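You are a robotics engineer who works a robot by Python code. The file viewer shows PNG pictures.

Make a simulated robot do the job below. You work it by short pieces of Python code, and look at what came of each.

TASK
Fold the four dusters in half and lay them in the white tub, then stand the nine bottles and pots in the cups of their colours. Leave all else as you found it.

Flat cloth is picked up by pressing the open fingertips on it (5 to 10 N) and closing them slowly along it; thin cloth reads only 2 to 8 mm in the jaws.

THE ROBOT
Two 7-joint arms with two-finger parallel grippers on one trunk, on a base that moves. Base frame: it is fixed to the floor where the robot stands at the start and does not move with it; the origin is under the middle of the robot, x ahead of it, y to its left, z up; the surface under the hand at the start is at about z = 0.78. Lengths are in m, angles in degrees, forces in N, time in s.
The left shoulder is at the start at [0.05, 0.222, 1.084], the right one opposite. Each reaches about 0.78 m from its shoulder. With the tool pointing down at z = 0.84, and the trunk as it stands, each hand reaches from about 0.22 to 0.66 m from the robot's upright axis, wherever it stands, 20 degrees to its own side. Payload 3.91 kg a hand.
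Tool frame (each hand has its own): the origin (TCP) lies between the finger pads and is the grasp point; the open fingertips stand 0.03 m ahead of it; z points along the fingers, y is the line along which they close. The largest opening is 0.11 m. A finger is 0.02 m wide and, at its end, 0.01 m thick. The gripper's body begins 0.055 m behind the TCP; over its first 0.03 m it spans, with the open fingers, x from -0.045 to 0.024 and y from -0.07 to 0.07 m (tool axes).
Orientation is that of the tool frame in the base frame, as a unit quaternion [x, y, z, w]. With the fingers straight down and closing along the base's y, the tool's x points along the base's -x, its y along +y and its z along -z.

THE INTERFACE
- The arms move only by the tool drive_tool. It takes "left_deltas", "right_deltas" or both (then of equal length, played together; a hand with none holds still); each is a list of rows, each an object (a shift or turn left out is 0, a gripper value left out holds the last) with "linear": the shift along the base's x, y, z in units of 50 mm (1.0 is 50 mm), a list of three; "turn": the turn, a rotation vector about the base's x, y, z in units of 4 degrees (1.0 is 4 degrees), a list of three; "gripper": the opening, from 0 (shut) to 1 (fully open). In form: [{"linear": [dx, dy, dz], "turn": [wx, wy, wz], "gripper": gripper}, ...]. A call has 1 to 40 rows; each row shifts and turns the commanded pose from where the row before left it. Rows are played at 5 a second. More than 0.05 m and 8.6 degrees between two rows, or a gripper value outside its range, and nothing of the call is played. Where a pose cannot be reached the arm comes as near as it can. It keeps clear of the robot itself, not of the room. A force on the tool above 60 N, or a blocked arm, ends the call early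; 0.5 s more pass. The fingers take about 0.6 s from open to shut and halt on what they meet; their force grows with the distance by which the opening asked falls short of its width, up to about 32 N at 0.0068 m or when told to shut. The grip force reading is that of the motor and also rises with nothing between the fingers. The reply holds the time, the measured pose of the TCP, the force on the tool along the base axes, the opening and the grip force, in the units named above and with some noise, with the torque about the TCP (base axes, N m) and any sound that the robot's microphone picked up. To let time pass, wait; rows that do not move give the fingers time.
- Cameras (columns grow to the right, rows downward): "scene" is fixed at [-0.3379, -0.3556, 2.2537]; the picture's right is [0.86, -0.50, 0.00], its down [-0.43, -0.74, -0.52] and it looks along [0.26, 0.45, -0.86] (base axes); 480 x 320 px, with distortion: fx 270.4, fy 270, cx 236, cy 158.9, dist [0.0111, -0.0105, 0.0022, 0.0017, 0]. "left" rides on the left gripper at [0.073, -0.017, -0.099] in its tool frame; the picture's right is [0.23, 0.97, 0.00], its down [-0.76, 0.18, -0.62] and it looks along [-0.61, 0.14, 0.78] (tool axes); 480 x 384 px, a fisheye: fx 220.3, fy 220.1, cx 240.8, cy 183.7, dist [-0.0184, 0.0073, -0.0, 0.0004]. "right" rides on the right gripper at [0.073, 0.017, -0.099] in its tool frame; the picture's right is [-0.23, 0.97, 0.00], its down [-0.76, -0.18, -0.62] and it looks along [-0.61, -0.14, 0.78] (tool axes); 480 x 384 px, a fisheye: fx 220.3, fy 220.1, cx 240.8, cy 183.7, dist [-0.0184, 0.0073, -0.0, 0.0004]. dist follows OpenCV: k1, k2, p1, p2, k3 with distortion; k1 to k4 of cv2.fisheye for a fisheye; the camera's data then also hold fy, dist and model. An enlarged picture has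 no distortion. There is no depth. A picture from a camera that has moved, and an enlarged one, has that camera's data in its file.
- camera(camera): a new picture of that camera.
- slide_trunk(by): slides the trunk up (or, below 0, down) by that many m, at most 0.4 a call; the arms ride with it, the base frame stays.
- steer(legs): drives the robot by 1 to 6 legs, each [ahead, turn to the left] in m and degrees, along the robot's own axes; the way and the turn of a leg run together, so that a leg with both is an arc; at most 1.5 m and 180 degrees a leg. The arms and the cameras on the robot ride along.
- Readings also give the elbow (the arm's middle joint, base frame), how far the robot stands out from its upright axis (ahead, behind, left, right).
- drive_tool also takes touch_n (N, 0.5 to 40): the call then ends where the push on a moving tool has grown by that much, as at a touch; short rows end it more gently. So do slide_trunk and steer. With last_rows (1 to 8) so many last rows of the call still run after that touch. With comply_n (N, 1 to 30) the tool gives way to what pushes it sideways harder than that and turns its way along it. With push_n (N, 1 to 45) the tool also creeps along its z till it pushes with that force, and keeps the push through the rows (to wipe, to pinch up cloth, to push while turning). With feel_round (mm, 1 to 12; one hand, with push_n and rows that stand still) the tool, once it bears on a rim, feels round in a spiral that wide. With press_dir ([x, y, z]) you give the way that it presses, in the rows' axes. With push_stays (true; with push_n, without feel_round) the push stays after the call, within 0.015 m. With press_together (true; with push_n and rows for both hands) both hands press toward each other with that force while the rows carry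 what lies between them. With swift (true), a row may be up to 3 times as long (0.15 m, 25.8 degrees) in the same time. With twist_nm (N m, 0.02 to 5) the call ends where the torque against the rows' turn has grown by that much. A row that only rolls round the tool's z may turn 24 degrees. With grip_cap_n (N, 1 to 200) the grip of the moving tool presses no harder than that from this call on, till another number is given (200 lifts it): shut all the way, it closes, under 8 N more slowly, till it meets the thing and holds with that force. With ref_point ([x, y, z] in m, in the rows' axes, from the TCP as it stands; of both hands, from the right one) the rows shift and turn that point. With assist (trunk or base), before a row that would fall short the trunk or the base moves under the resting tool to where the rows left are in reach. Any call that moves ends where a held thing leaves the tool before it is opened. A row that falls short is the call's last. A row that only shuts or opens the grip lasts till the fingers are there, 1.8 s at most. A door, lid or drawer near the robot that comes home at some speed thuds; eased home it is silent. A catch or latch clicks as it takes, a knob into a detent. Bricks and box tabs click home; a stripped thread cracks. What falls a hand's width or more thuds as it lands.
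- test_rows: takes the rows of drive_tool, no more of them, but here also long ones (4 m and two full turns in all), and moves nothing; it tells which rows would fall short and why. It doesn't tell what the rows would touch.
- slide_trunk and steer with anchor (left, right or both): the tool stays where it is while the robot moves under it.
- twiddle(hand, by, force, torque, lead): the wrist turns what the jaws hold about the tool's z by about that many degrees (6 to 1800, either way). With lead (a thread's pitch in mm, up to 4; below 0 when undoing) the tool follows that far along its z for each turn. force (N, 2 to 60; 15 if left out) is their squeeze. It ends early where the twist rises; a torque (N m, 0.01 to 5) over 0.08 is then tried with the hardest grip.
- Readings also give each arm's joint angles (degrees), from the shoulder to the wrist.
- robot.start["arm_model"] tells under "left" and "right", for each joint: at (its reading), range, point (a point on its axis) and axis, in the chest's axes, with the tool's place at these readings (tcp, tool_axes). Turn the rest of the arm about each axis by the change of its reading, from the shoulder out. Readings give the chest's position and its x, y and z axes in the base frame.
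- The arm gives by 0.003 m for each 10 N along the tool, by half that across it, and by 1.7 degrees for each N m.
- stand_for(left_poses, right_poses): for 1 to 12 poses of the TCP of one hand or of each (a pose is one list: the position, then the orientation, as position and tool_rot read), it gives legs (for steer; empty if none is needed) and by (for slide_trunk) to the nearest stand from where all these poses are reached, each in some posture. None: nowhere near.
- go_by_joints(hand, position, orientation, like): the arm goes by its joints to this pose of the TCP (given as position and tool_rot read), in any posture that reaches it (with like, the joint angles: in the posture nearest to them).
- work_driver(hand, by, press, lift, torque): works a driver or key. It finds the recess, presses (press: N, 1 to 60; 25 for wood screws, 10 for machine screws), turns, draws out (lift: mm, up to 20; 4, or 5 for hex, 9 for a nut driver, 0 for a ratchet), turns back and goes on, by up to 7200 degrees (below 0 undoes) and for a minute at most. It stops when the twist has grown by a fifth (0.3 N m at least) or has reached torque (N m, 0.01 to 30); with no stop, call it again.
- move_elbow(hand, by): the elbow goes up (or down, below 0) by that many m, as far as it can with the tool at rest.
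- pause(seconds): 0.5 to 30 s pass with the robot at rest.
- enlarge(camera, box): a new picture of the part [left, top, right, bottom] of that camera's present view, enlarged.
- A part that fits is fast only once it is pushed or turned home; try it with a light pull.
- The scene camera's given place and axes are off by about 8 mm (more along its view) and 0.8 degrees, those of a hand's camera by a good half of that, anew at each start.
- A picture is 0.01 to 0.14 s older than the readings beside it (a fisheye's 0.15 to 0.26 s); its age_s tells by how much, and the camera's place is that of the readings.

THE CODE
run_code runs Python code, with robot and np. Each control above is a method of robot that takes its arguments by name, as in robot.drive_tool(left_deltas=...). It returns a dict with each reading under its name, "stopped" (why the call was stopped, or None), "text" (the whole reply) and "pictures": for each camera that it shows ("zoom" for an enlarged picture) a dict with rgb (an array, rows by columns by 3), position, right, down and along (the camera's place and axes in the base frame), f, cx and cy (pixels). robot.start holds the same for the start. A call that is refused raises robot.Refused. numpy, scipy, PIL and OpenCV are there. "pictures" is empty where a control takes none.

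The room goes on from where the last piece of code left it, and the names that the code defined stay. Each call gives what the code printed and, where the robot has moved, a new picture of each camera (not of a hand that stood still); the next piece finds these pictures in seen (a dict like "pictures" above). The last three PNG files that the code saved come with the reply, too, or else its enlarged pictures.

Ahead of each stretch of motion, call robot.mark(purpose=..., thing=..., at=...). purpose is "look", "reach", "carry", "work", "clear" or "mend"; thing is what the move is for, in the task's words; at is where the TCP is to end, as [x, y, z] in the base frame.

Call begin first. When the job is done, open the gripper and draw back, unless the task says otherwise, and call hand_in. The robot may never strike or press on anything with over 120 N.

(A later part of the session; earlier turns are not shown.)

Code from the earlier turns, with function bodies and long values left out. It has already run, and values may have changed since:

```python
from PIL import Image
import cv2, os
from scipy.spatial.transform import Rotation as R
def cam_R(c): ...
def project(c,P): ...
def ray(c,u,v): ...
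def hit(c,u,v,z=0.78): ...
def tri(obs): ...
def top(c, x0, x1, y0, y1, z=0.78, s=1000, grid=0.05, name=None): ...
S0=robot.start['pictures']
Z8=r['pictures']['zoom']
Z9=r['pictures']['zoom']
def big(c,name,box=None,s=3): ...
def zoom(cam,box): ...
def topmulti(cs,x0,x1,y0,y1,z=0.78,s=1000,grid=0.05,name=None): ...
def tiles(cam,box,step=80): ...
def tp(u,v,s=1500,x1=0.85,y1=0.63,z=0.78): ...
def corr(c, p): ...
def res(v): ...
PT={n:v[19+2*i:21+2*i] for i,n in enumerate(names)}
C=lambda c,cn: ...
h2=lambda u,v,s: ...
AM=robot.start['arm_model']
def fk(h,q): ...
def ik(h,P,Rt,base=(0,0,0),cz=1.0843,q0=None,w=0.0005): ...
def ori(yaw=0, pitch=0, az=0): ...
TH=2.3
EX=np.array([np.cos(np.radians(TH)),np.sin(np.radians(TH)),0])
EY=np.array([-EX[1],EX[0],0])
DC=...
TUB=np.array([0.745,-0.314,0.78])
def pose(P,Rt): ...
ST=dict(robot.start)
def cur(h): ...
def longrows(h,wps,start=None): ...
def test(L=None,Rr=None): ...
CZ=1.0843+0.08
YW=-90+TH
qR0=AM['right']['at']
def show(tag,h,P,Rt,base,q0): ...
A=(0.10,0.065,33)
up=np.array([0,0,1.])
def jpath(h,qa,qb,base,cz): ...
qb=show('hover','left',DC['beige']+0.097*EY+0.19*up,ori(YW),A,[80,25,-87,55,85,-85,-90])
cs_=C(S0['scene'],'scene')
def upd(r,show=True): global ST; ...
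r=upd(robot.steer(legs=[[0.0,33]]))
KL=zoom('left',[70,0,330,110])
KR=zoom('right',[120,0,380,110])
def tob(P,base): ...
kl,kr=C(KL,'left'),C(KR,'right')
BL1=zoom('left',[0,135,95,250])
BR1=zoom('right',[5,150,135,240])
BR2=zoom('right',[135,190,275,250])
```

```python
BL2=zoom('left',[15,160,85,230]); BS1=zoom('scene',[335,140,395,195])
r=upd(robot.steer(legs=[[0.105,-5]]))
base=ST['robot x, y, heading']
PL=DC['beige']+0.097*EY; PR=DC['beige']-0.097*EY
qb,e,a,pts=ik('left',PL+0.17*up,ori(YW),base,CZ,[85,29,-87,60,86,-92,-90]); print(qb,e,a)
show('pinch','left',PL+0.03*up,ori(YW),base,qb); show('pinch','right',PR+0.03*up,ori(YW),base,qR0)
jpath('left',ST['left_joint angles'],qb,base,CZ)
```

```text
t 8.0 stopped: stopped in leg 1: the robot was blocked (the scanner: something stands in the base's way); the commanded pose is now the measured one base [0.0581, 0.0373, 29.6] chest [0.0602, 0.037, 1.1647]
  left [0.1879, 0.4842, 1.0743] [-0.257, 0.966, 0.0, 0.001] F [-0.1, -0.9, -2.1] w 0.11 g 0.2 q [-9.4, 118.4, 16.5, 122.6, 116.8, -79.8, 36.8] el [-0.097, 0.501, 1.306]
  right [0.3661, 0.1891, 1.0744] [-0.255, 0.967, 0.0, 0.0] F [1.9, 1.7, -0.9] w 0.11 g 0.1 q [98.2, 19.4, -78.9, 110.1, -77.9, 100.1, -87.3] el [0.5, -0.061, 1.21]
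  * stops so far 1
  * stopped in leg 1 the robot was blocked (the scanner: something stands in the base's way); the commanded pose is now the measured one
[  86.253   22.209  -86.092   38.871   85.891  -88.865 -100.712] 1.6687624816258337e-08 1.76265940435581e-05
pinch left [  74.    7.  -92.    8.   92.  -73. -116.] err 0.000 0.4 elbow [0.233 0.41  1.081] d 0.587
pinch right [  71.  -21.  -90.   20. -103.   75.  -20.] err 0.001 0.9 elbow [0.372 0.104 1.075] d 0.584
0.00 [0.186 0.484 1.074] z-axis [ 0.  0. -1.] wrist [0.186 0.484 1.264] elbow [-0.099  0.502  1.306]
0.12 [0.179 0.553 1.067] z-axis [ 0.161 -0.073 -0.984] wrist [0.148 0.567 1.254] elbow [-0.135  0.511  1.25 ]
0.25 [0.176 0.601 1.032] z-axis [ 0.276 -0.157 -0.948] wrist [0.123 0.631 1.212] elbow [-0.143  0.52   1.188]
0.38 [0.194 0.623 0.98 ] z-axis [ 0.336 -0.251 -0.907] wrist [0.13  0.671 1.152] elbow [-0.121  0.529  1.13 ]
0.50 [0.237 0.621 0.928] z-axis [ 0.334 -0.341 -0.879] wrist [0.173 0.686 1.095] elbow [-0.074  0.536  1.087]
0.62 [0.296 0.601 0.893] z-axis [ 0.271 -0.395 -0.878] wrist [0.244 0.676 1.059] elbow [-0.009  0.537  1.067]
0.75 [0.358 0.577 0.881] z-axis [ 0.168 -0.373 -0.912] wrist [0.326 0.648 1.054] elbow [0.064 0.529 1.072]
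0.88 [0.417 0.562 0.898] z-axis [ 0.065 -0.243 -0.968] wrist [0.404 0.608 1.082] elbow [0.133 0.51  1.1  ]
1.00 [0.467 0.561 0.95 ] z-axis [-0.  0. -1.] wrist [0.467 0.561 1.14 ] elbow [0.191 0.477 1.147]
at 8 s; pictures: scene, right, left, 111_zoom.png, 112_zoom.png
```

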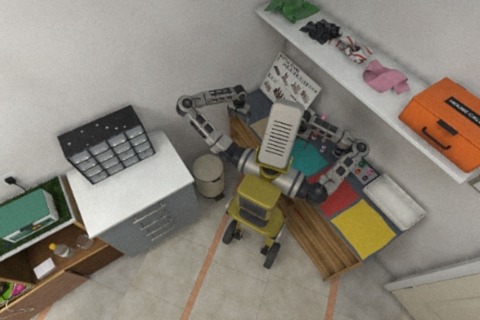

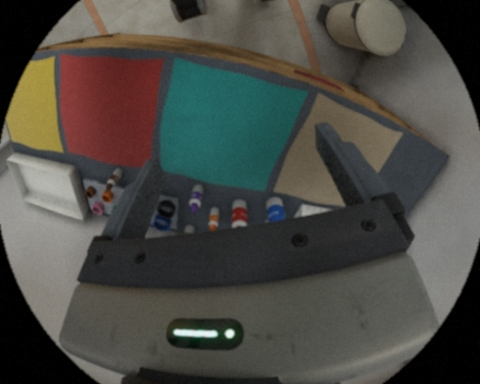

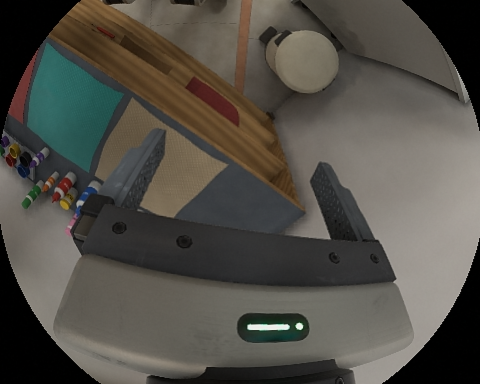

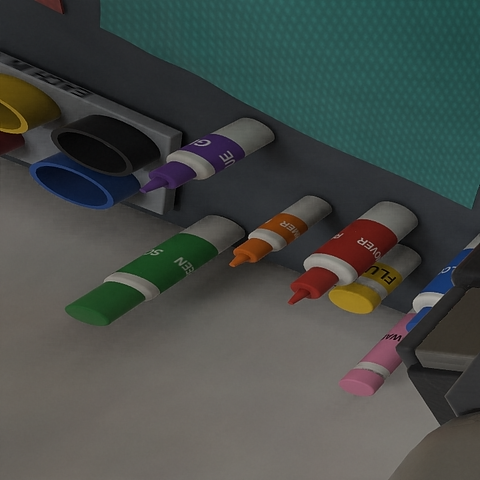

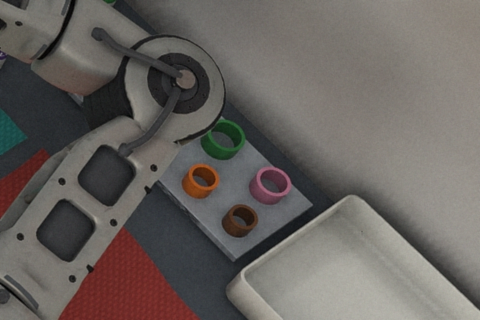

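```python
V2=dict(seen)
BR3=zoom('right',[150,175,290,245]); BR4=zoom('right',[70,160,150,230]); BL3=zoom('left',[20,165,100,240])
def base_now():
    cp=ST['chest position']; ax=ST['chest axes'][0]
    return (cp[0],cp[1],np.degrees(np.arctan2(ax[1],ax[0])))
base=base_now()
QB=ori(YW,6,90+TH)
Ph=PL+np.array([-0.015,-0.01,0.235])
qb,e,a,pts=ik('left',Ph,QB,base,CZ,[90,29,-87,60,86,-92,-90]); print(qb,e,a)
jpath('left',ST['left_joint angles'],qb,base,CZ)
CZ=1.1147
show('pinch','left',PL+0.03*up,QB,base,qb); show('pinch','right',PR+0.03*up,QB,base,qR0)
robot.mark(purpose='reach',thing='beige duster',at=[float(x) for x in PL+0.03*up])
r=upd(robot.go_by_joints(hand='left',position=[float(x) for x in Ph],orientation=[float(x) for x in QB.as_quat()],like=[float(x) for x in qb]))
r=upd(robot.slide_trunk(by=-0.05))
print(test([(PL+0.1*up,QB),(PL+0.028*up,QB),(PL+0.17*up,QB)],[(PR+0.1*up,QB),(PR+0.028*up,QB),(PR+0.17*up,QB)])['text'])
```

```text
[ 93.29   28.475 -87.931  55.27   84.297 -94.56  -91.003] 2.0766087118983114e-09 2.6487353669882244e-06
0.00 [0.188 0.484 1.074] z-axis [ 0.  0. -1.] wrist [0.188 0.484 1.264] elbow [-0.098  0.501  1.306]
0.12 [0.177 0.544 1.069] z-axis [ 0.138 -0.06  -0.989] wrist [0.15  0.556 1.257] elbow [-0.134  0.509  1.254]
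0.25 [0.174 0.585 1.041] z-axis [ 0.24  -0.138 -0.961] wrist [0.129 0.611 1.223] elbow [-0.143  0.518  1.196]
0.38 [0.193 0.603 1.   ] z-axis [ 0.294 -0.227 -0.928] wrist [0.138 0.646 1.177] elbow [-0.124  0.528  1.142]
0.50 [0.236 0.601 0.963] z-axis [ 0.291 -0.306 -0.906] wrist [0.18  0.659 1.135] elbow [-0.08   0.538  1.104]
0.62 [0.293 0.585 0.94 ] z-axis [ 0.234 -0.343 -0.91 ] wrist [0.248 0.65  1.113] elbow [-0.019  0.543  1.087]
0.75 [0.353 0.565 0.939] z-axis [ 0.143 -0.299 -0.943] wrist [0.325 0.622 1.118] elbow [0.049 0.54  1.096]
0.88 [0.407 0.552 0.962] z-axis [ 0.053 -0.15  -0.987] wrist [0.397 0.58  1.149] elbow [0.114 0.525 1.129]
1.00 [0.452 0.551 1.015] z-axis [-0.004  0.104 -0.995] wrist [0.453 0.531 1.204] elbow [0.167 0.497 1.181]
pinch left [ 78.  20. -91.  39.  81. -78. -97.] err 0.000 0.0 elbow [0.195 0.467 1.057] d 0.566
pinch right [ 77.  -9. -92.  44. -98.  75.  -8.] err 0.000 0.0 elbow [0.427 0.067 1.049] d 0.558
t 11.8 stopped: None base [0.0581, 0.0373, 29.6] chest [0.0603, 0.037, 1.1675]
  left [0.4525, 0.5505, 1.0152] [0.692, 0.72, 0.036, -0.04] F [-2.5, -2.1, -2.8] w 0.11 g 0.1 q [91.7, 28.2, -85.2, 55.1, 81.9, -95.6, -91.2] el [0.168, 0.496, 1.177]
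  right [0.366, 0.1891, 1.0743] [-0.255, 0.967, 0.0, 0.0] F [0.8, 2.6, -0.6] w 0.11 g 0.1 q [97.9, 19.5, -79.2, 110.3, -78.2, 99.9, -87.3] el [0.5, -0.061, 1.211]
  * stops so far 1
t 13.0 stopped: None base [0.0581, 0.0373, 29.6] chest [0.06, 0.0368, 1.1152]
  left [0.4522, 0.5506, 0.9656] [0.691, 0.721, 0.037, -0.038] F [-1.2, -3.0, 0.1] w 0.11 g 0.2 q [92.6, 28.3, -86.5, 55.2, 83.1, -95.2, -91.0] el [0.168, 0.497, 1.129]
  right [0.3658, 0.189, 1.0247] [-0.255, 0.967, 0.0, 0.001] F [2.0, -0.9, -1.2] w 0.11 g 0.0 q [98.1, 19.4, -78.9, 110.1, -77.9, 100.2, -87.3] el [0.5, -0.061, 1.16]
  * stops so far 1
every row is in reach
at 13 s; pictures: scene, right, left, 115_zoom.png, 116_zoom.png, 117_zoom.png
```

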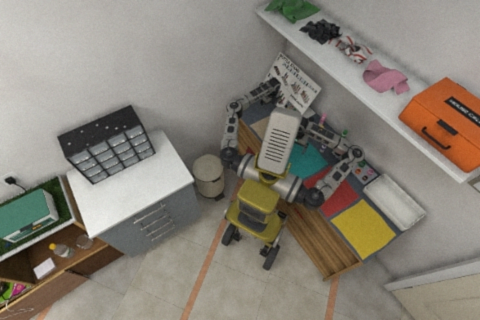

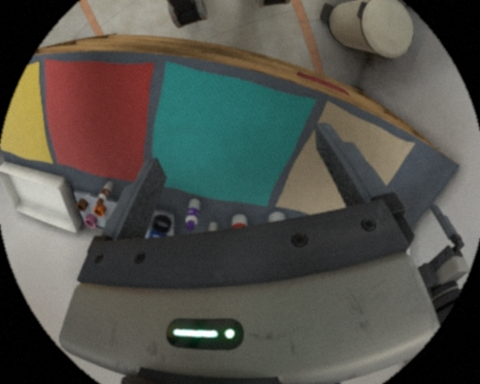

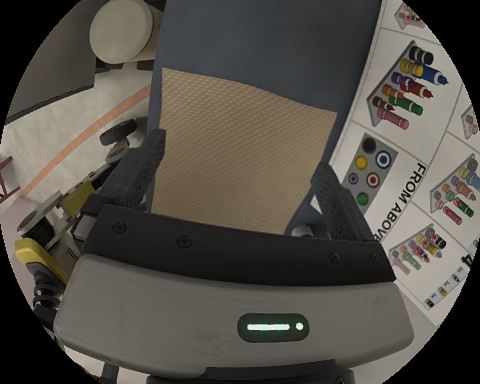

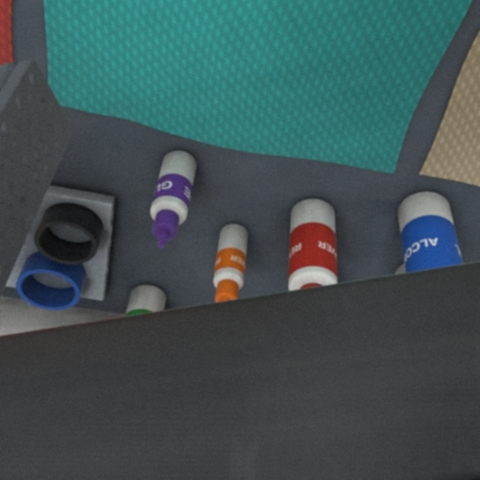

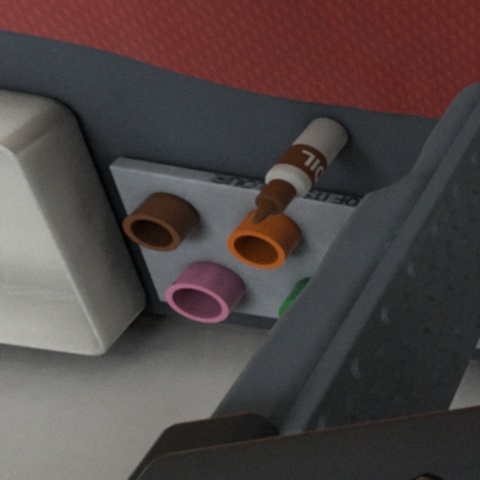

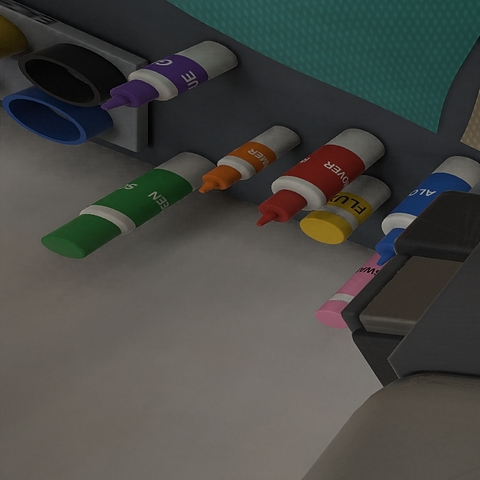

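```python
V3=dict(seen)
def marks(c,cn,pts,name,s=2.5):
    im=cv2.resize(c['rgb'],None,fx=s,fy=s,interpolation=cv2.INTER_CUBIC).copy(); cc=C(c,cn)
    for p in pts:
        p=np.r_[p,0.78] if len(p)==2 else p
        u,v=(project(cc,p)+.5)*s-.5
        if np.isfinite(u) and abs(u)<5000 and abs(v)<5000: cv2.drawMarker(im,(int(round(u)),int(round(v))),(255,0,255),cv2.MARKER_CROSS,9,1)
    Image.fromarray(im).save(name)
marks(seen['left'],'left',list(PT.values()),'a.png'); marks(seen['right'],'right',list(PT.values()),'b.png')
from scipy.spatial.transform import Slerp
from scipy.interpolate import PchipInterpolator
def sample(start,wps,ns,g0,smooth=True):
    # wps: list of (P,Q,gripper or None); ns: rows for each stretch
    T=np.r_[0,np.cumsum(ns)]; P=np.array([start[0]]+[w[0] for w in wps]); Qs=R.concatenate([start[1]]+[w[1] for w in wps])
    G=[g0]
    for w in wps: G.append(w[2] if len(w)>2 and w[2] is not None else G[-1])
    t=np.arange(T[-1]+1)
    pp=PchipInterpolator(T,P)(t) if smooth and len(T)>2 else np.stack([np.interp(t,T,P[:,i]) for i in range(3)],1)
    return pp,Slerp(T,Qs)(t),np.interp(t,T,G)
GC={'left':1.0,'right':1.0}
def torows(pp,qq,gg,g0):
    rows=[]
    for i in range(1,len(pp)):
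        d=(pp[i]-pp[i-1]); w=np.degrees((qq[i]*qq[i-1].inv()).as_rotvec())
        assert np.linalg.norm(d)<=0.0499 and np.linalg.norm(w)<=8.55,(i,np.linalg.norm(d),np.linalg.norm(w))
        row={'linear':[float(x) for x in d/0.05],'turn':[float(x) for x in w/4]}
        if abs(gg[i]-gg[i-1])>1e-6: row['gripper']=float(np.clip(gg[i],0,1))
        rows.append(row)
    return rows
def move(L=None,Rr=None,ns=None,smooth=True,dry=False,**kw):
    a={}; gl={}
    for h,w in (('left',L),('right',Rr)):
        if w:
            pp,qq,gg=sample(cur(h),w,ns,GC[h],smooth); a[h+'_deltas']=torows(pp,qq,gg,GC[h]); gl[h]=gg[-1]
    t=robot.test_rows(**a)
    if dry or 'every row is in reach' not in t['text']:
        print('TEST:',t['text']); return None
    r=robot.drive_tool(**a,**kw); GC.update(gl); return upd(r)
def mark(p,t,at): robot.mark(purpose=p,thing=t,at=[float(x) for x in at])
```

```text
at 13 s; pictures: a.png, b.png
```

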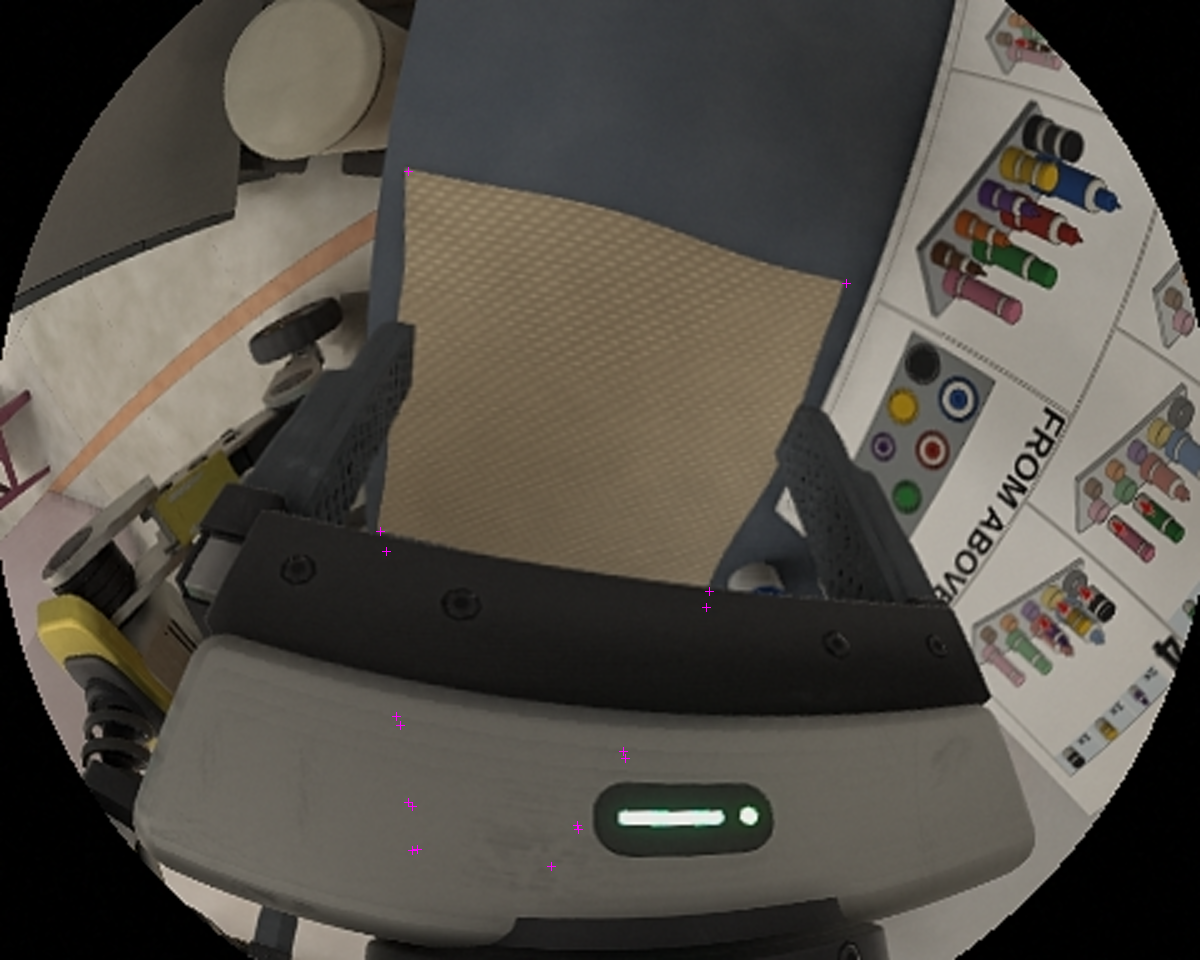

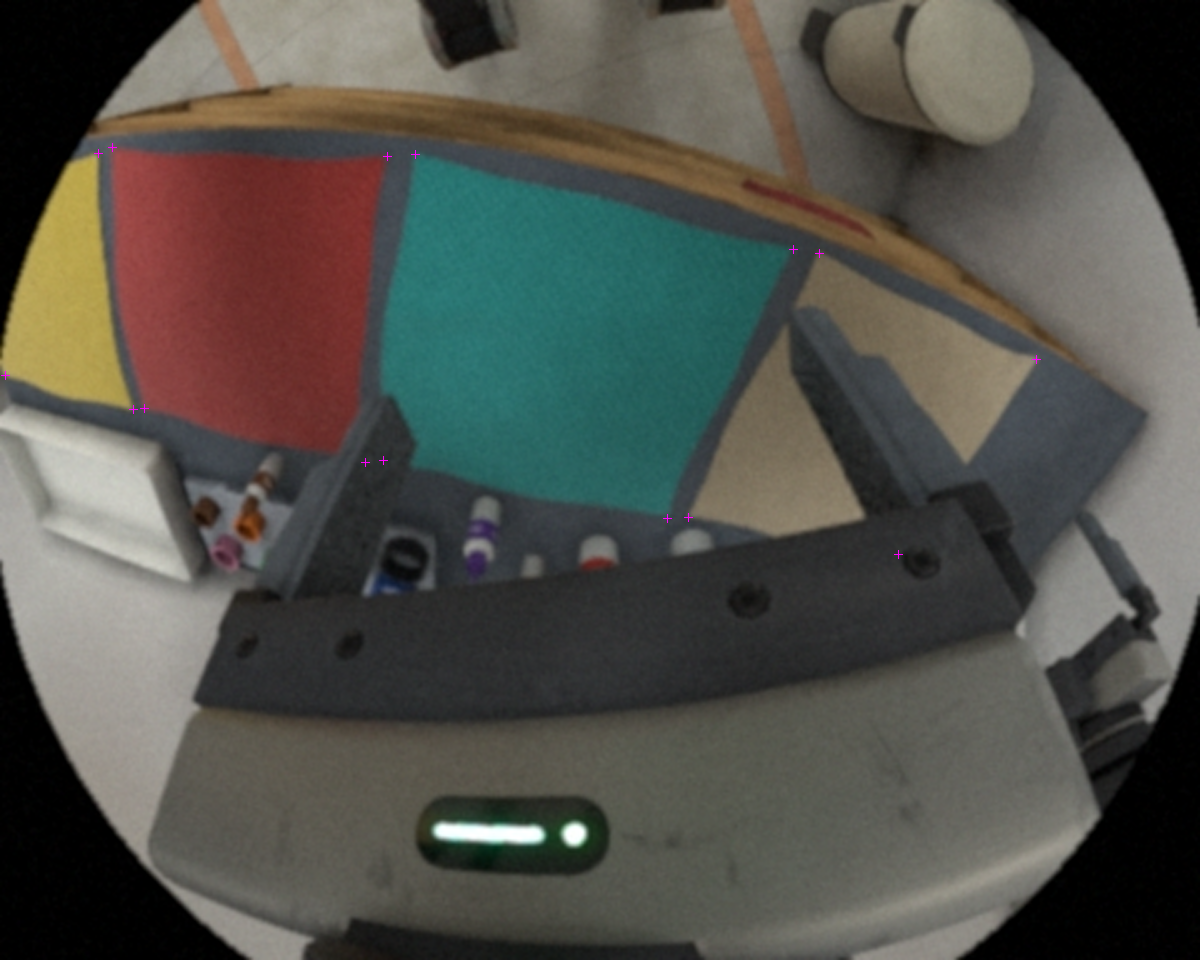

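```python
def tcp_of(tip,Q): return np.array(tip)-Q.apply([0,0,0.03])
G0=0.56
tL=DC['beige']+0.097*EY; tR=DC['beige']-0.097*EY
mark('reach','beige duster',tcp_of(tL,QB))
move([(tcp_of(tL+0.075*up,QB),QB,G0),(tcp_of(tL+0.010*up,QB),QB,G0)],[(tcp_of(tR+0.075*up,QB),QB,G0),(tcp_of(tR+0.010*up,QB),QB,G0)],[15,5])
```

```text
t 17.5 stopped: None base [0.0581, 0.0373, 29.6] chest [0.0601, 0.0369, 1.1153]
  left [0.4673, 0.5574, 0.8191] [0.692, 0.72, 0.035, -0.038] F [-2.1, -2.2, 1.9] w 0.0619 g 0.1 q [77.8, 21.0, -86.5, 40.5, 77.4, -80.2, -96.7] el [0.192, 0.469, 1.056]
  right [0.4758, 0.3636, 0.8193] [0.692, 0.72, 0.035, -0.039] F [1.4, 0.2, -0.9] w 0.0619 g 0.0 q [78.9, -7.8, -94.1, 46.5, -95.3, 74.7, -7.5] el [0.433, 0.063, 1.057]
  * left joints allow a turn about the tool's z of [70.0, -270.0]
  * right joints allow a turn about the tool's z of [180.0, -160.0]
  * stops so far 1
at 17 s; pictures: scene, right, left
```

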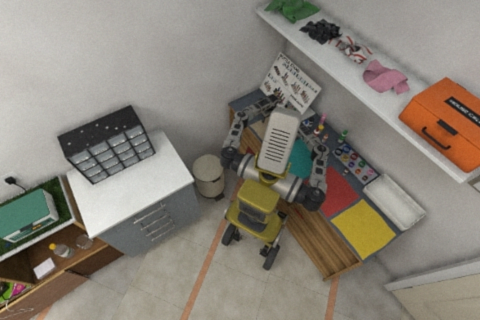

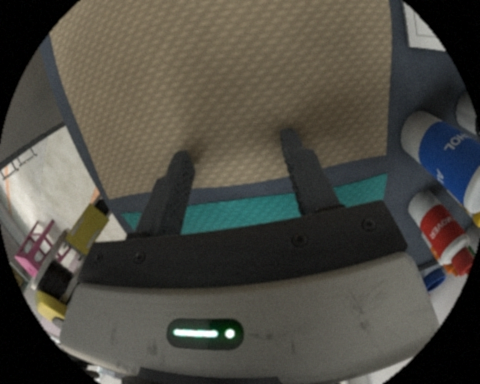

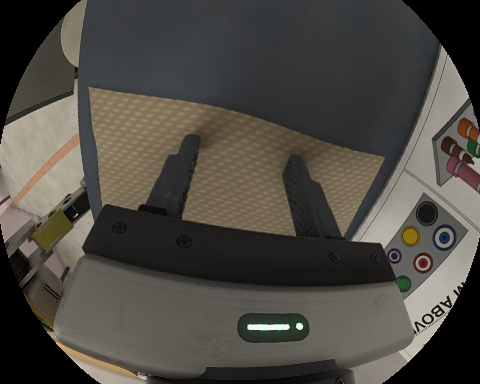

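```python
V4=dict(seen); BR5=zoom('right',[390,90,480,300])
def pinch(g0,hands=('left','right'),n=8,pre=5,f=7):
    rows=[{'linear':[0,0,0]} for _ in range(pre)]+[{'gripper':float(g)} for g in np.linspace(g0,0,n+1)[1:]]+[{'linear':[0,0,0]}]
    r=upd(robot.drive_tool(**{h+'_deltas':rows for h in hands},push_n=f))
    for h in hands: GC[h]=0.0
    return r
mark('work','beige duster',tcp_of(tL,QB))
r=pinch(G0)
```

```text
t 26.2 stopped: None base [0.0581, 0.0373, 29.6] chest [0.0593, 0.0361, 1.1153]
  left [0.4673, 0.5583, 0.8118] [0.692, 0.72, 0.038, -0.033] F [-0.9, -0.5, 6.9] w 0.0025 g 25.0 q [76.9, 20.7, -86.1, 39.5, 77.1, -78.9, -97.4] el [0.193, 0.468, 1.052]
  right [0.4743, 0.3656, 0.8128] [0.692, 0.72, 0.036, -0.04] F [-0.2, -1.3, 6.6] w 0.007 g 3.6 q [78.1, -8.8, -94.4, 44.7, -95.4, 73.9, -8.3] el [0.428, 0.066, 1.054]
  * left_mean force [-1.23, -1.02, 5.78]
  * right_mean force [0.29, -0.93, 6.34]
  * left joints allow a turn about the tool's z of [70.0, -270.0]
  * right joints allow a turn about the tool's z of [180.0, -160.0]
  * stops so far 1
at 26 s; pictures: scene, right, left, 125_zoom.png
```

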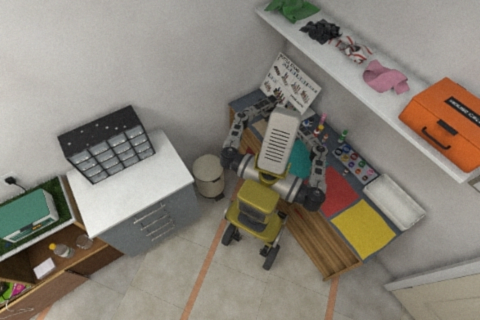

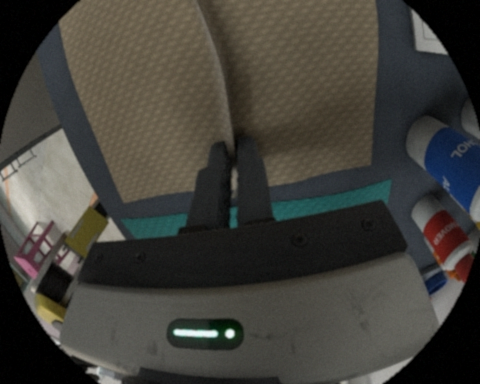

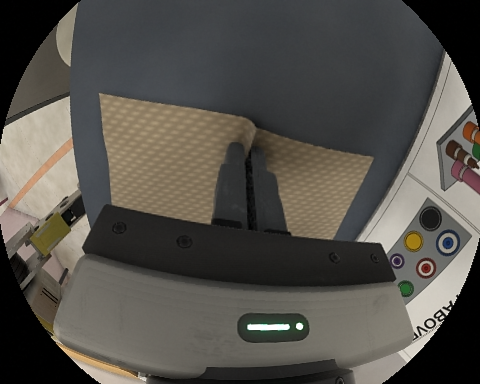

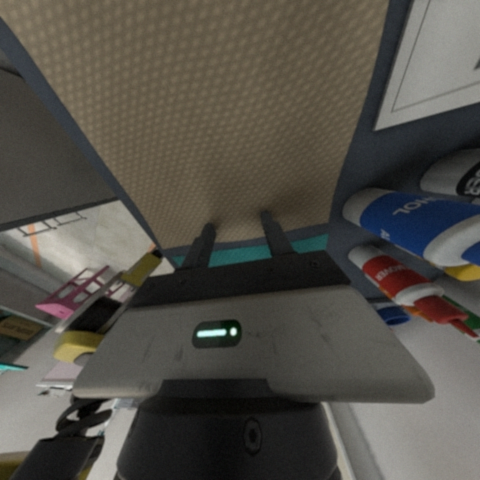

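```python
r=robot.camera(camera='right'); print(r['text'])
cR=C(r['pictures']['right'],'right'); cL=C(seen['left'],'left')
a=top(cL,0.31,0.64,0.30,0.63,s=2000,grid=0.025); b=top(cR,0.31,0.64,0.30,0.63,s=2000,grid=0.025)
Image.fromarray(np.hstack([a,b])).save('a.png')
z=zoom('right',[180,70,290,210]); big(z,'b.png',s=1.5)
z=zoom('left',[190,95,310,215]); big(z,'c.png',s=1.5)
```

```text
taken
at 26 s; pictures: a.png, b.png, c.png
```

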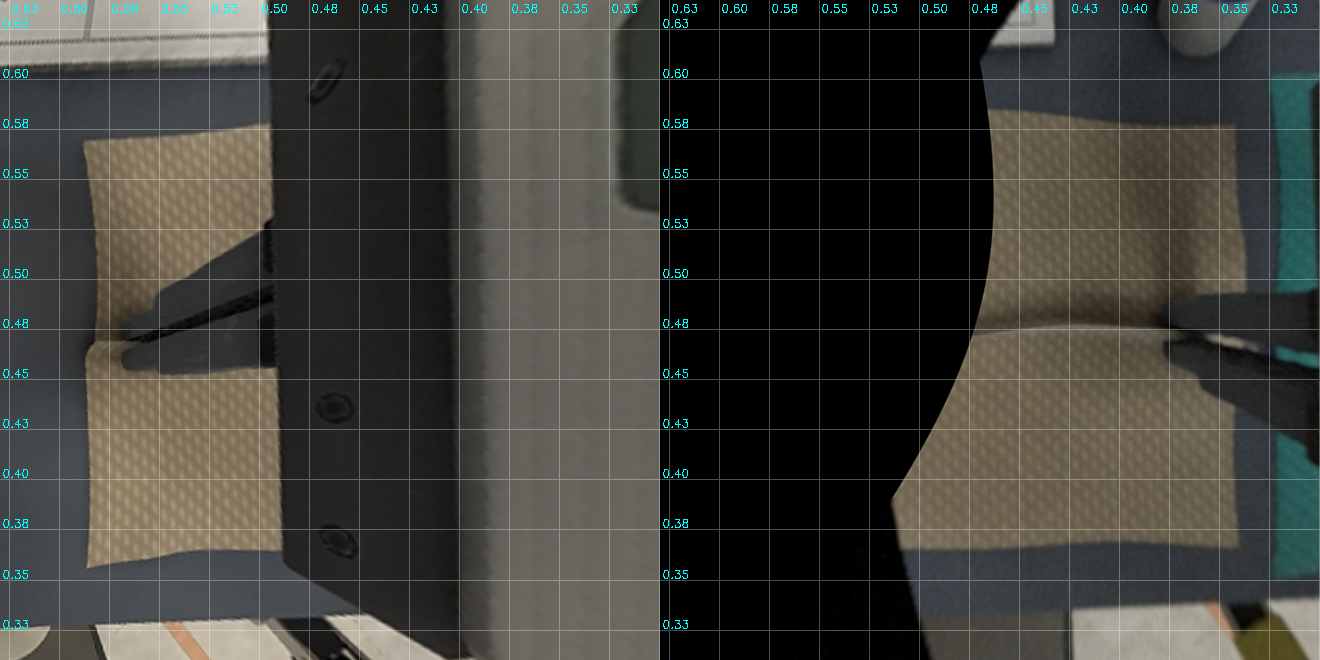

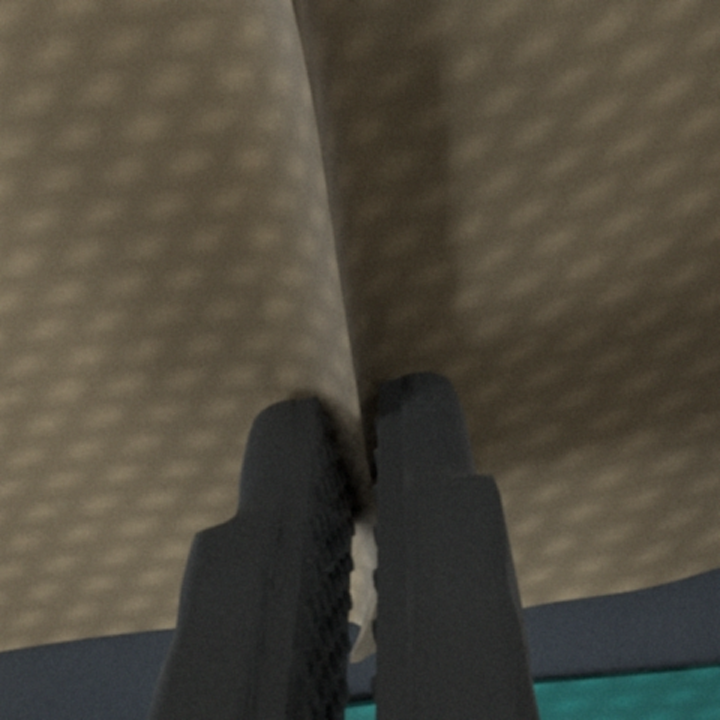

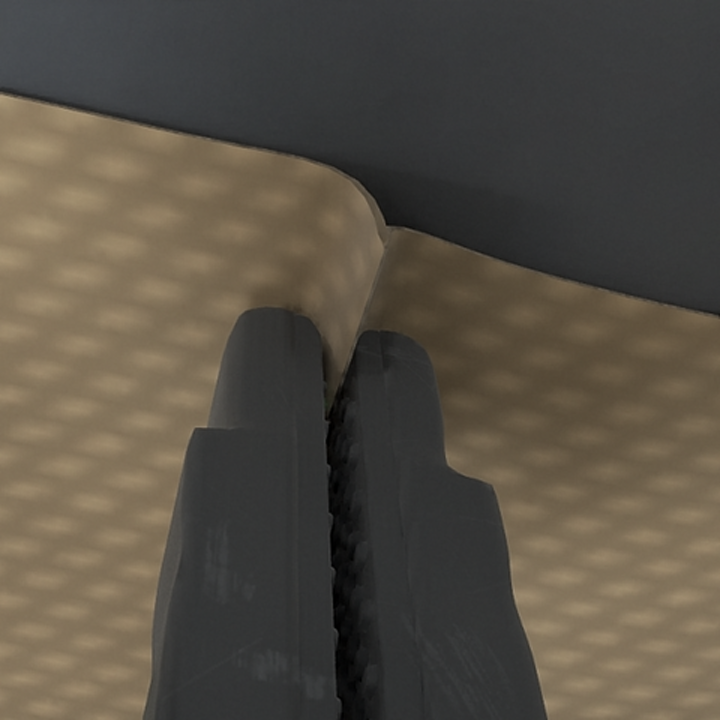

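```python
r=upd(robot.drive_tool(right_deltas=[{'gripper':0.0}]))
if ST['right_grip_force']>15 and 0.001<ST['right_grip_width']<0.009:
    pl,ql=cur('left'); pr,qr=cur('right')
    d=np.array([-0.01,-0.03,0.16])
    mark('work','beige duster',pl+d)
    move([(pl+0.02*up,QB),(pl+0.10*up+0.2*d*[1,1,0],QB),(pl+d,QB)],[(pr+0.02*up,QB),(pr+0.10*up+0.2*d*[1,1,0],QB),(pr+d,QB)],[3,5,4])
```

```text
t 26.5 stopped: None base [0.0581, 0.0373, 29.6] chest [0.0593, 0.0361, 1.1153]
  left [0.4673, 0.5583, 0.8118] [0.692, 0.72, 0.038, -0.033] F [-1.0, -0.2, 7.2] w 0.0025 g 25.0 q [76.9, 20.7, -86.1, 39.5, 77.1, -78.9, -97.4] el [0.193, 0.468, 1.052]
  right [0.4743, 0.3656, 0.8128] [0.692, 0.72, 0.036, -0.04] F [-0.2, -1.2, 6.6] w 0.007 g 3.7 q [78.1, -8.8, -94.4, 44.7, -95.4, 73.9, -8.3] el [0.428, 0.066, 1.054]
  * left_mean force [-0.93, -0.47, 7.05]
  * right_mean force [-0.29, -1.26, 6.62]
  * right joints allow a turn about the tool's z of [180.0, -160.0]
  * stops so far 1
at 27 s; pictures: scene
```

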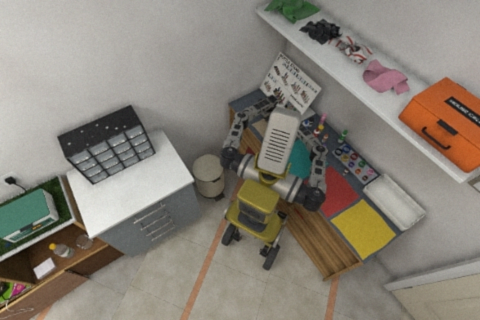

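```python
r=upd(robot.drive_tool(right_deltas=[{'gripper':0.0},{'linear':[0,0,0]},{'linear':[0,0,0]}],grip_cap_n=30)); print(r['text'])
```

```text
t 27.2 stopped: None base [0.0581, 0.0373, 29.6] chest [0.0593, 0.0361, 1.1153]
  left [0.4673, 0.5583, 0.8118] [0.692, 0.72, 0.038, -0.033] F [-0.8, -0.5, 7.1] w 0.0025 g 25.2 q [76.9, 20.7, -86.1, 39.5, 77.1, -78.9, -97.4] el [0.193, 0.468, 1.052]
  right [0.4743, 0.3656, 0.8128] [0.692, 0.72, 0.036, -0.04] F [-0.2, -1.4, 6.6] w 0.007 g 3.5 q [78.1, -8.8, -94.4, 44.7, -95.4, 73.9, -8.3] el [0.428, 0.066, 1.054]
  * left_mean force [-0.91, -0.39, 7.02]
  * right_mean force [-0.23, -1.27, 6.59]
  * right joints allow a turn about the tool's z of [180.0, -160.0]
  * stops so far 1
time: 27.2
left_position: [0.4673, 0.5583, 0.8118]
left_tool_rot: [0.692, 0.72, 0.038, -0.033]
left_force: [-0.8, -0.5, 7.1]
left_mean force: [-0.91, -0.39, 7.02]
left_wrist_torque: [0.11, -0.21, 0.11]
left_grip_width: 0.0025
left_grip_force: 25.2
left_joint angles: [76.9, 20.7, -86.1, 39.5, 77.1, -78.9, -97.4]
left_elbow: [0.193, 0.468, 1.052]
right_position: [0.4743, 0.3656, 0.8128]
right_tool_rot: [0.692, 0.72, 0.036, -0.04]
right_force: [-0.2, -1.4, 6.6]
right_mean force: [-0.23, -1.27, 6.59]
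right_wrist_torque: [0.22, 0.34, -0.27]
right_grip_width: 0.007
right_grip_force: 3.5
right_joint angles: [78.1, -8.8, -94.4, 44.7, -95.4, 73.9, -8.3]
right_elbow: [0.428, 0.066, 1.054]
right joints allow a turn about the tool's z of: [180.0, -160.0]
trunk travel left (down, up): [-0.357, 0.126]
robot x, y, heading: [0.0581, 0.0373, 29.6]
stands out: [0.67, 0.29, 0.37, 0.29]
chest position: [0.0593, 0.0361, 1.1153]
chest axes: [[0.8688, 0.4952, 0.0015], [-0.4952, 0.8688, 0.0003], [-0.0011, -0.001, 1.0]]
stops so far: 1
at 27 s; pictures: scene
```

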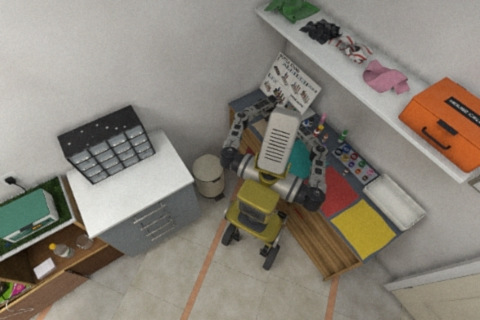

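```python
r=upd(robot.drive_tool(right_deltas=[{'gripper':0.035},{'linear':[0,0,0]},{'gripper':0.0},{'linear':[0,0,0]}],grip_cap_n=200))
```

```text
t 29.3 stopped: None base [0.0581, 0.0373, 29.6] chest [0.0596, 0.0362, 1.1153]
  left [0.4673, 0.5584, 0.8118] [0.692, 0.72, 0.038, -0.034] F [-1.2, -0.1, 6.4] w 0.0025 g 25.2 q [76.9, 20.7, -86.1, 39.5, 77.1, -79.0, -97.4] el [0.193, 0.468, 1.052]
  right [0.4748, 0.3658, 0.8129] [0.692, 0.72, 0.036, -0.04] F [-0.5, -3.5, 3.9] w 0.0023 g 29.5 q [78.1, -8.9, -94.4, 44.5, -95.4, 74.0, -8.3] el [0.428, 0.067, 1.054]
  * left_mean force [-1.58, -0.71, 7.53]
  * right_mean force [0.32, -1.33, 0.89]
  * right joints allow a turn about the tool's z of [180.0, -160.0]
  * stops so far 1
at 29 s; pictures: scene, right
```

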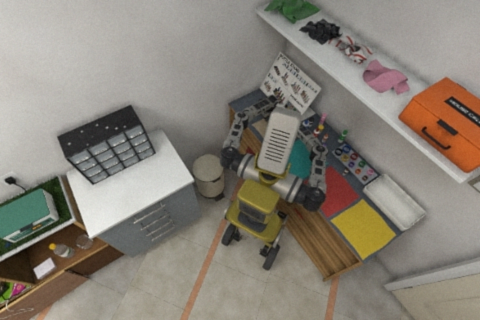

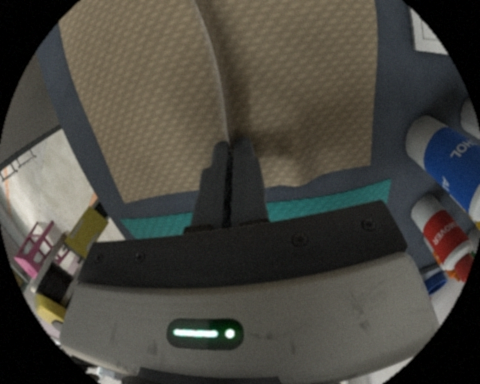

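```python
pl,ql=cur('left'); pr,qr=cur('right')
d=np.array([-0.01,-0.03,0.165]); dh=d*[1,1,0]
mark('work','beige duster',pl+d)
move([(pl+0.02*up,QB),(pl+0.10*up+0.2*dh,QB),(pl+d,QB)],[(pr+0.02*up,QB),(pr+0.10*up+0.2*dh,QB),(pr+d,QB)],[3,5,4])
```

```text
t 32.8 stopped: None base [0.0581, 0.0373, 29.6] chest [0.0602, 0.0369, 1.1161]
  left [0.4575, 0.5286, 0.9721] [0.692, 0.72, 0.034, -0.04] F [-0.6, -0.2, -1.2] w 0.0025 g 25.4 q [91.3, 26.9, -82.5, 57.5, 80.6, -98.1, -87.8] el [0.174, 0.492, 1.125]
  right [0.4654, 0.335, 0.9724] [0.692, 0.72, 0.036, -0.035] F [2.2, 2.5, -3.7] w 0.0023 g 29.2 q [93.9, 1.1, -86.8, 65.1, -88.2, 88.8, 1.6] el [0.465, 0.028, 1.137]
  * left joints allow a turn about the tool's z of [80.0, -260.0]
  * right joints allow a turn about the tool's z of [170.0, -170.0]
  * stops so far 1
at 33 s; pictures: scene, right, left
```

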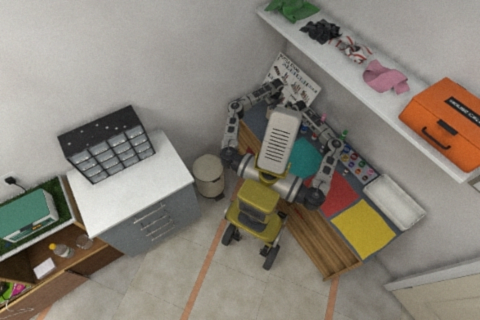

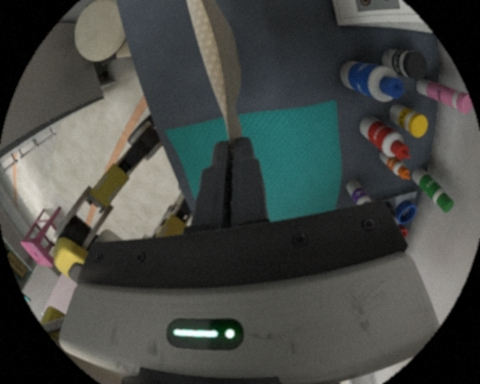

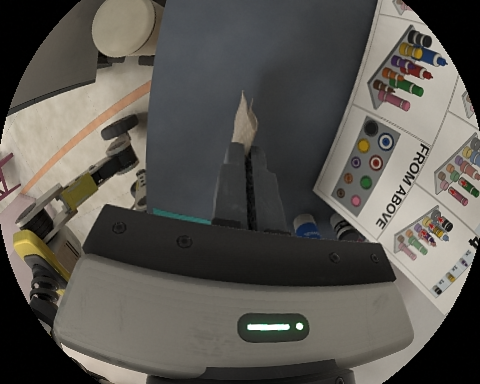

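```python
V5=dict(seen); BR6=zoom('right',[335,40,475,220]); BR7=zoom('right',[335,40,475,140]); BR8=zoom('right',[345,100,465,235])
def pair(wps,ns,half=0.097,dry=False,smooth=True,**kw):
    # wps: (tip centre, yaw of the fold line's normal, tool rotation, gripper)
    pl,ql=cur('left'); pr,qr=cur('right')
    tl=pl+ql.apply([0,0,0.03]); tr=pr+qr.apply([0,0,0.03]); dv=(tl-tr)/2
    c0=(tl+tr)/2; y0=np.degrees(np.arctan2(-dv[0],dv[1])); h0=np.linalg.norm(dv[:2])
    T=np.r_[0,np.cumsum(ns)]; t=np.arange(T[-1]+1)
    Y=np.interp(t,T,[y0]+[w[1] for w in wps]); Hf=np.interp(t,T,[h0]+[half]*len(wps)); Dz=np.interp(t,T,[dv[2]]+[0]*len(wps))
    a={};gl={}
    for h,q0,sg in (('left',ql,1),('right',qr,-1)):
        pp,qq,gg=sample((c0,q0),[(w[0],w[2],w[3] if len(w)>3 else None) for w in wps],ns,GC[h],smooth)
        off=sg*np.stack([-np.sin(np.radians(Y))*Hf,np.cos(np.radians(Y))*Hf,Dz],1)
        a[h+'_deltas']=torows(pp+off-qq.apply([0,0,0.03]),qq,gg,GC[h]); gl[h]=gg[-1]
    tt=robot.test_rows(**a)
    if dry or 'every row is in reach' not in tt['text']:
        print('TEST:',tt['text']); return None
    r=robot.drive_tool(**a,**kw); GC.update(gl); return upd(r)
def arcs(b,legs):
    x,y,h=b
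    for s,t in legs:
        ch=s if abs(t)<1e-6 else 2*s/np.radians(t)*np.sin(np.radians(t)/2)
        x+=ch*np.cos(np.radians(h+t/2)); y+=ch*np.sin(np.radians(h+t/2)); h+=t
    return np.array([x,y,h])
base=base_now(); hd=base[2]
cpos=np.array([base[0],base[1],0])+R.from_euler('z',hd,degrees=True).apply([0.43,0.0,0.97])
legs=[[-0.26,0],[0,-62.7],[0.272,30]]
print(cpos,arcs(base,legs))
mark('carry','beige duster',TUB+0.045*up-0.05*EX+0.097*EY)
r=pair([(cpos,hd+5,ori(-90+hd+5))],[10])
if r: 
    r=upd(robot.steer(legs=legs)); print(base_now())
```

```text
[0.434 0.25  0.97 ] [ 0.09  -0.175 -3.018]
t 36.0 stopped: None base [0.0581, 0.0373, 29.6] chest [0.0602, 0.037, 1.1192]
  left [0.3786, 0.3296, 1.0] [0.464, 0.886, 0.0, -0.001] F [-0.5, -3.1, -1.2] w 0.0025 g 25.6 q [92.5, 31.0, -79.8, 102.2, 94.7, -100.9, -13.0] el [0.156, 0.504, 1.134]
  right [0.4889, 0.1704, 1.0003] [0.464, 0.886, 0.0, -0.001] F [1.2, 1.4, -2.1] w 0.0023 g 29.5 q [96.0, 30.1, -84.4, 97.9, -83.5, 97.8, -26.6] el [0.51, -0.115, 1.149]
  * left joints allow a turn about the tool's z of [150.0, -180.0]
  * right joints allow a turn about the tool's z of [200.0, -140.0]
  * stops so far 1
t 46.9 stopped: stopped in leg 3: the robot was blocked (the scanner: something stands in the base's way); the commanded pose is now the measured one base [0.0702, -0.1758, -5.0] chest [0.0676, -0.1754, 1.1192]
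  left [0.4956, -0.1161, 1.0] [0.707, 0.707, 0.001, -0.001] F [-1.0, -0.7, -2.5] w 0.0025 g 25.1 q [92.4, 31.1, -79.6, 102.4, 94.6, -100.9, -13.0] el [0.413, 0.154, 1.134]
  right [0.4961, -0.3102, 1.0008] [0.708, 0.707, 0.0, -0.001] F [1.5, 0.7, -2.1] w 0.0023 g 29.5 q [96.0, 30.1, -84.3, 97.8, -83.5, 97.8, -26.6] el [0.351, -0.556, 1.149]
  * stops so far 2
  * stopped in leg 3 the robot was blocked (the scanner: something stands in the base's way); the commanded pose is now the measured one
(0.0676, -0.1754, np.float64(-5.077198262949358))
at 47 s; pictures: scene, right, left, 140_zoom.png, 141_zoom.png, 142_zoom.png
```

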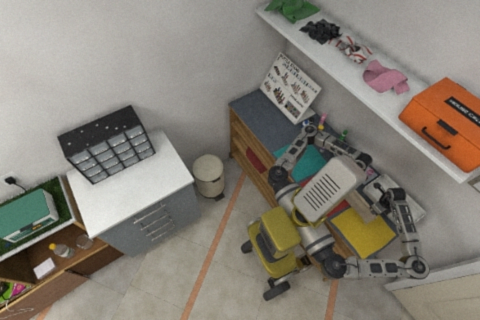

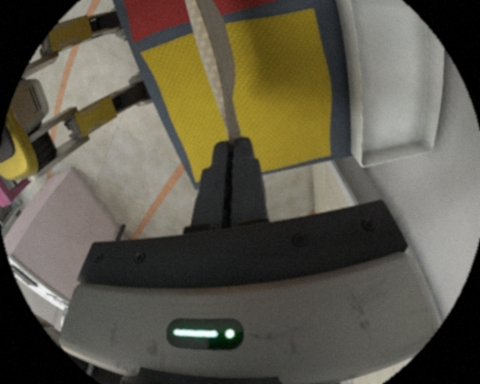

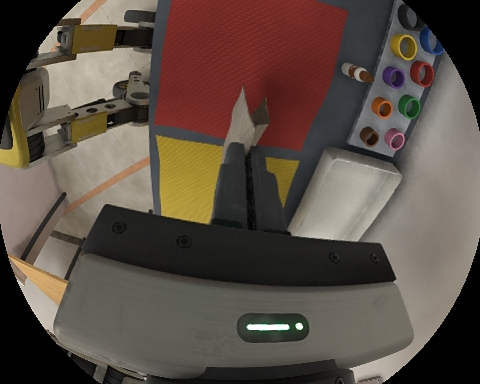

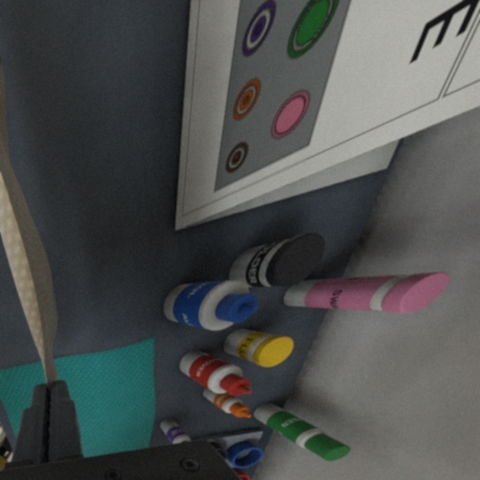

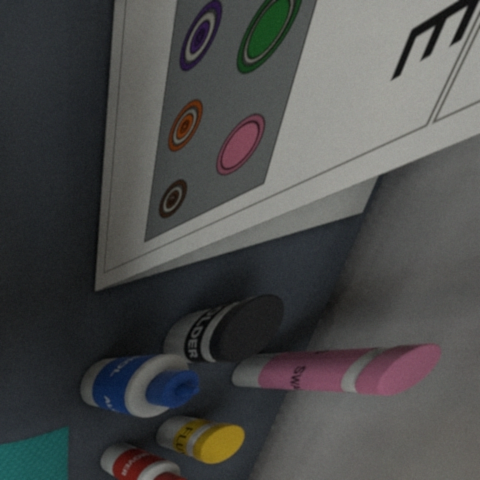

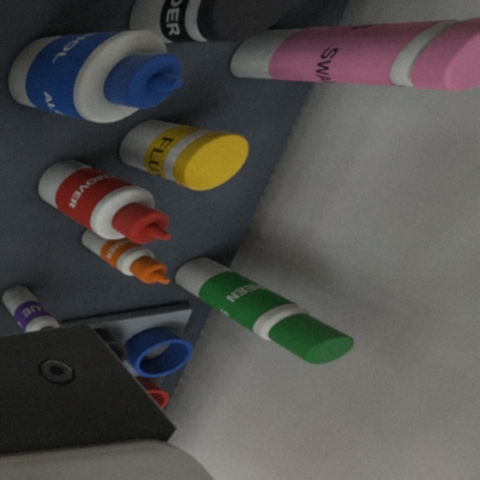

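```python
V6=dict(seen)
RK1=zoom('left',[340,5,450,160]); RK2=zoom('left',[335,55,440,155])
TL1=zoom('left',[285,135,410,245]); TR1=zoom('right',[335,60,460,180])
HL=zoom('left',[205,75,295,165]); SS=zoom('scene',[335,165,430,245])
cl=C(V6['left'],'left'); cr=C(V6['right'],'right')
a=topmulti([cl,C(TL1,'left')],0.62,0.87,-0.50,-0.12,z=0.827,s=2000,grid=0.025); b=topmulti([cr,C(TR1,'right')],0.62,0.87,-0.50,-0.12,z=0.827,s=2000,grid=0.025)
Image.fromarray(np.hstack([a,b])).save('a.png'); big(HL,'b.png',s=1.5); big(SS,'c.png',s=2)
```

```text
at 47 s; pictures: a.png, b.png, c.png
```

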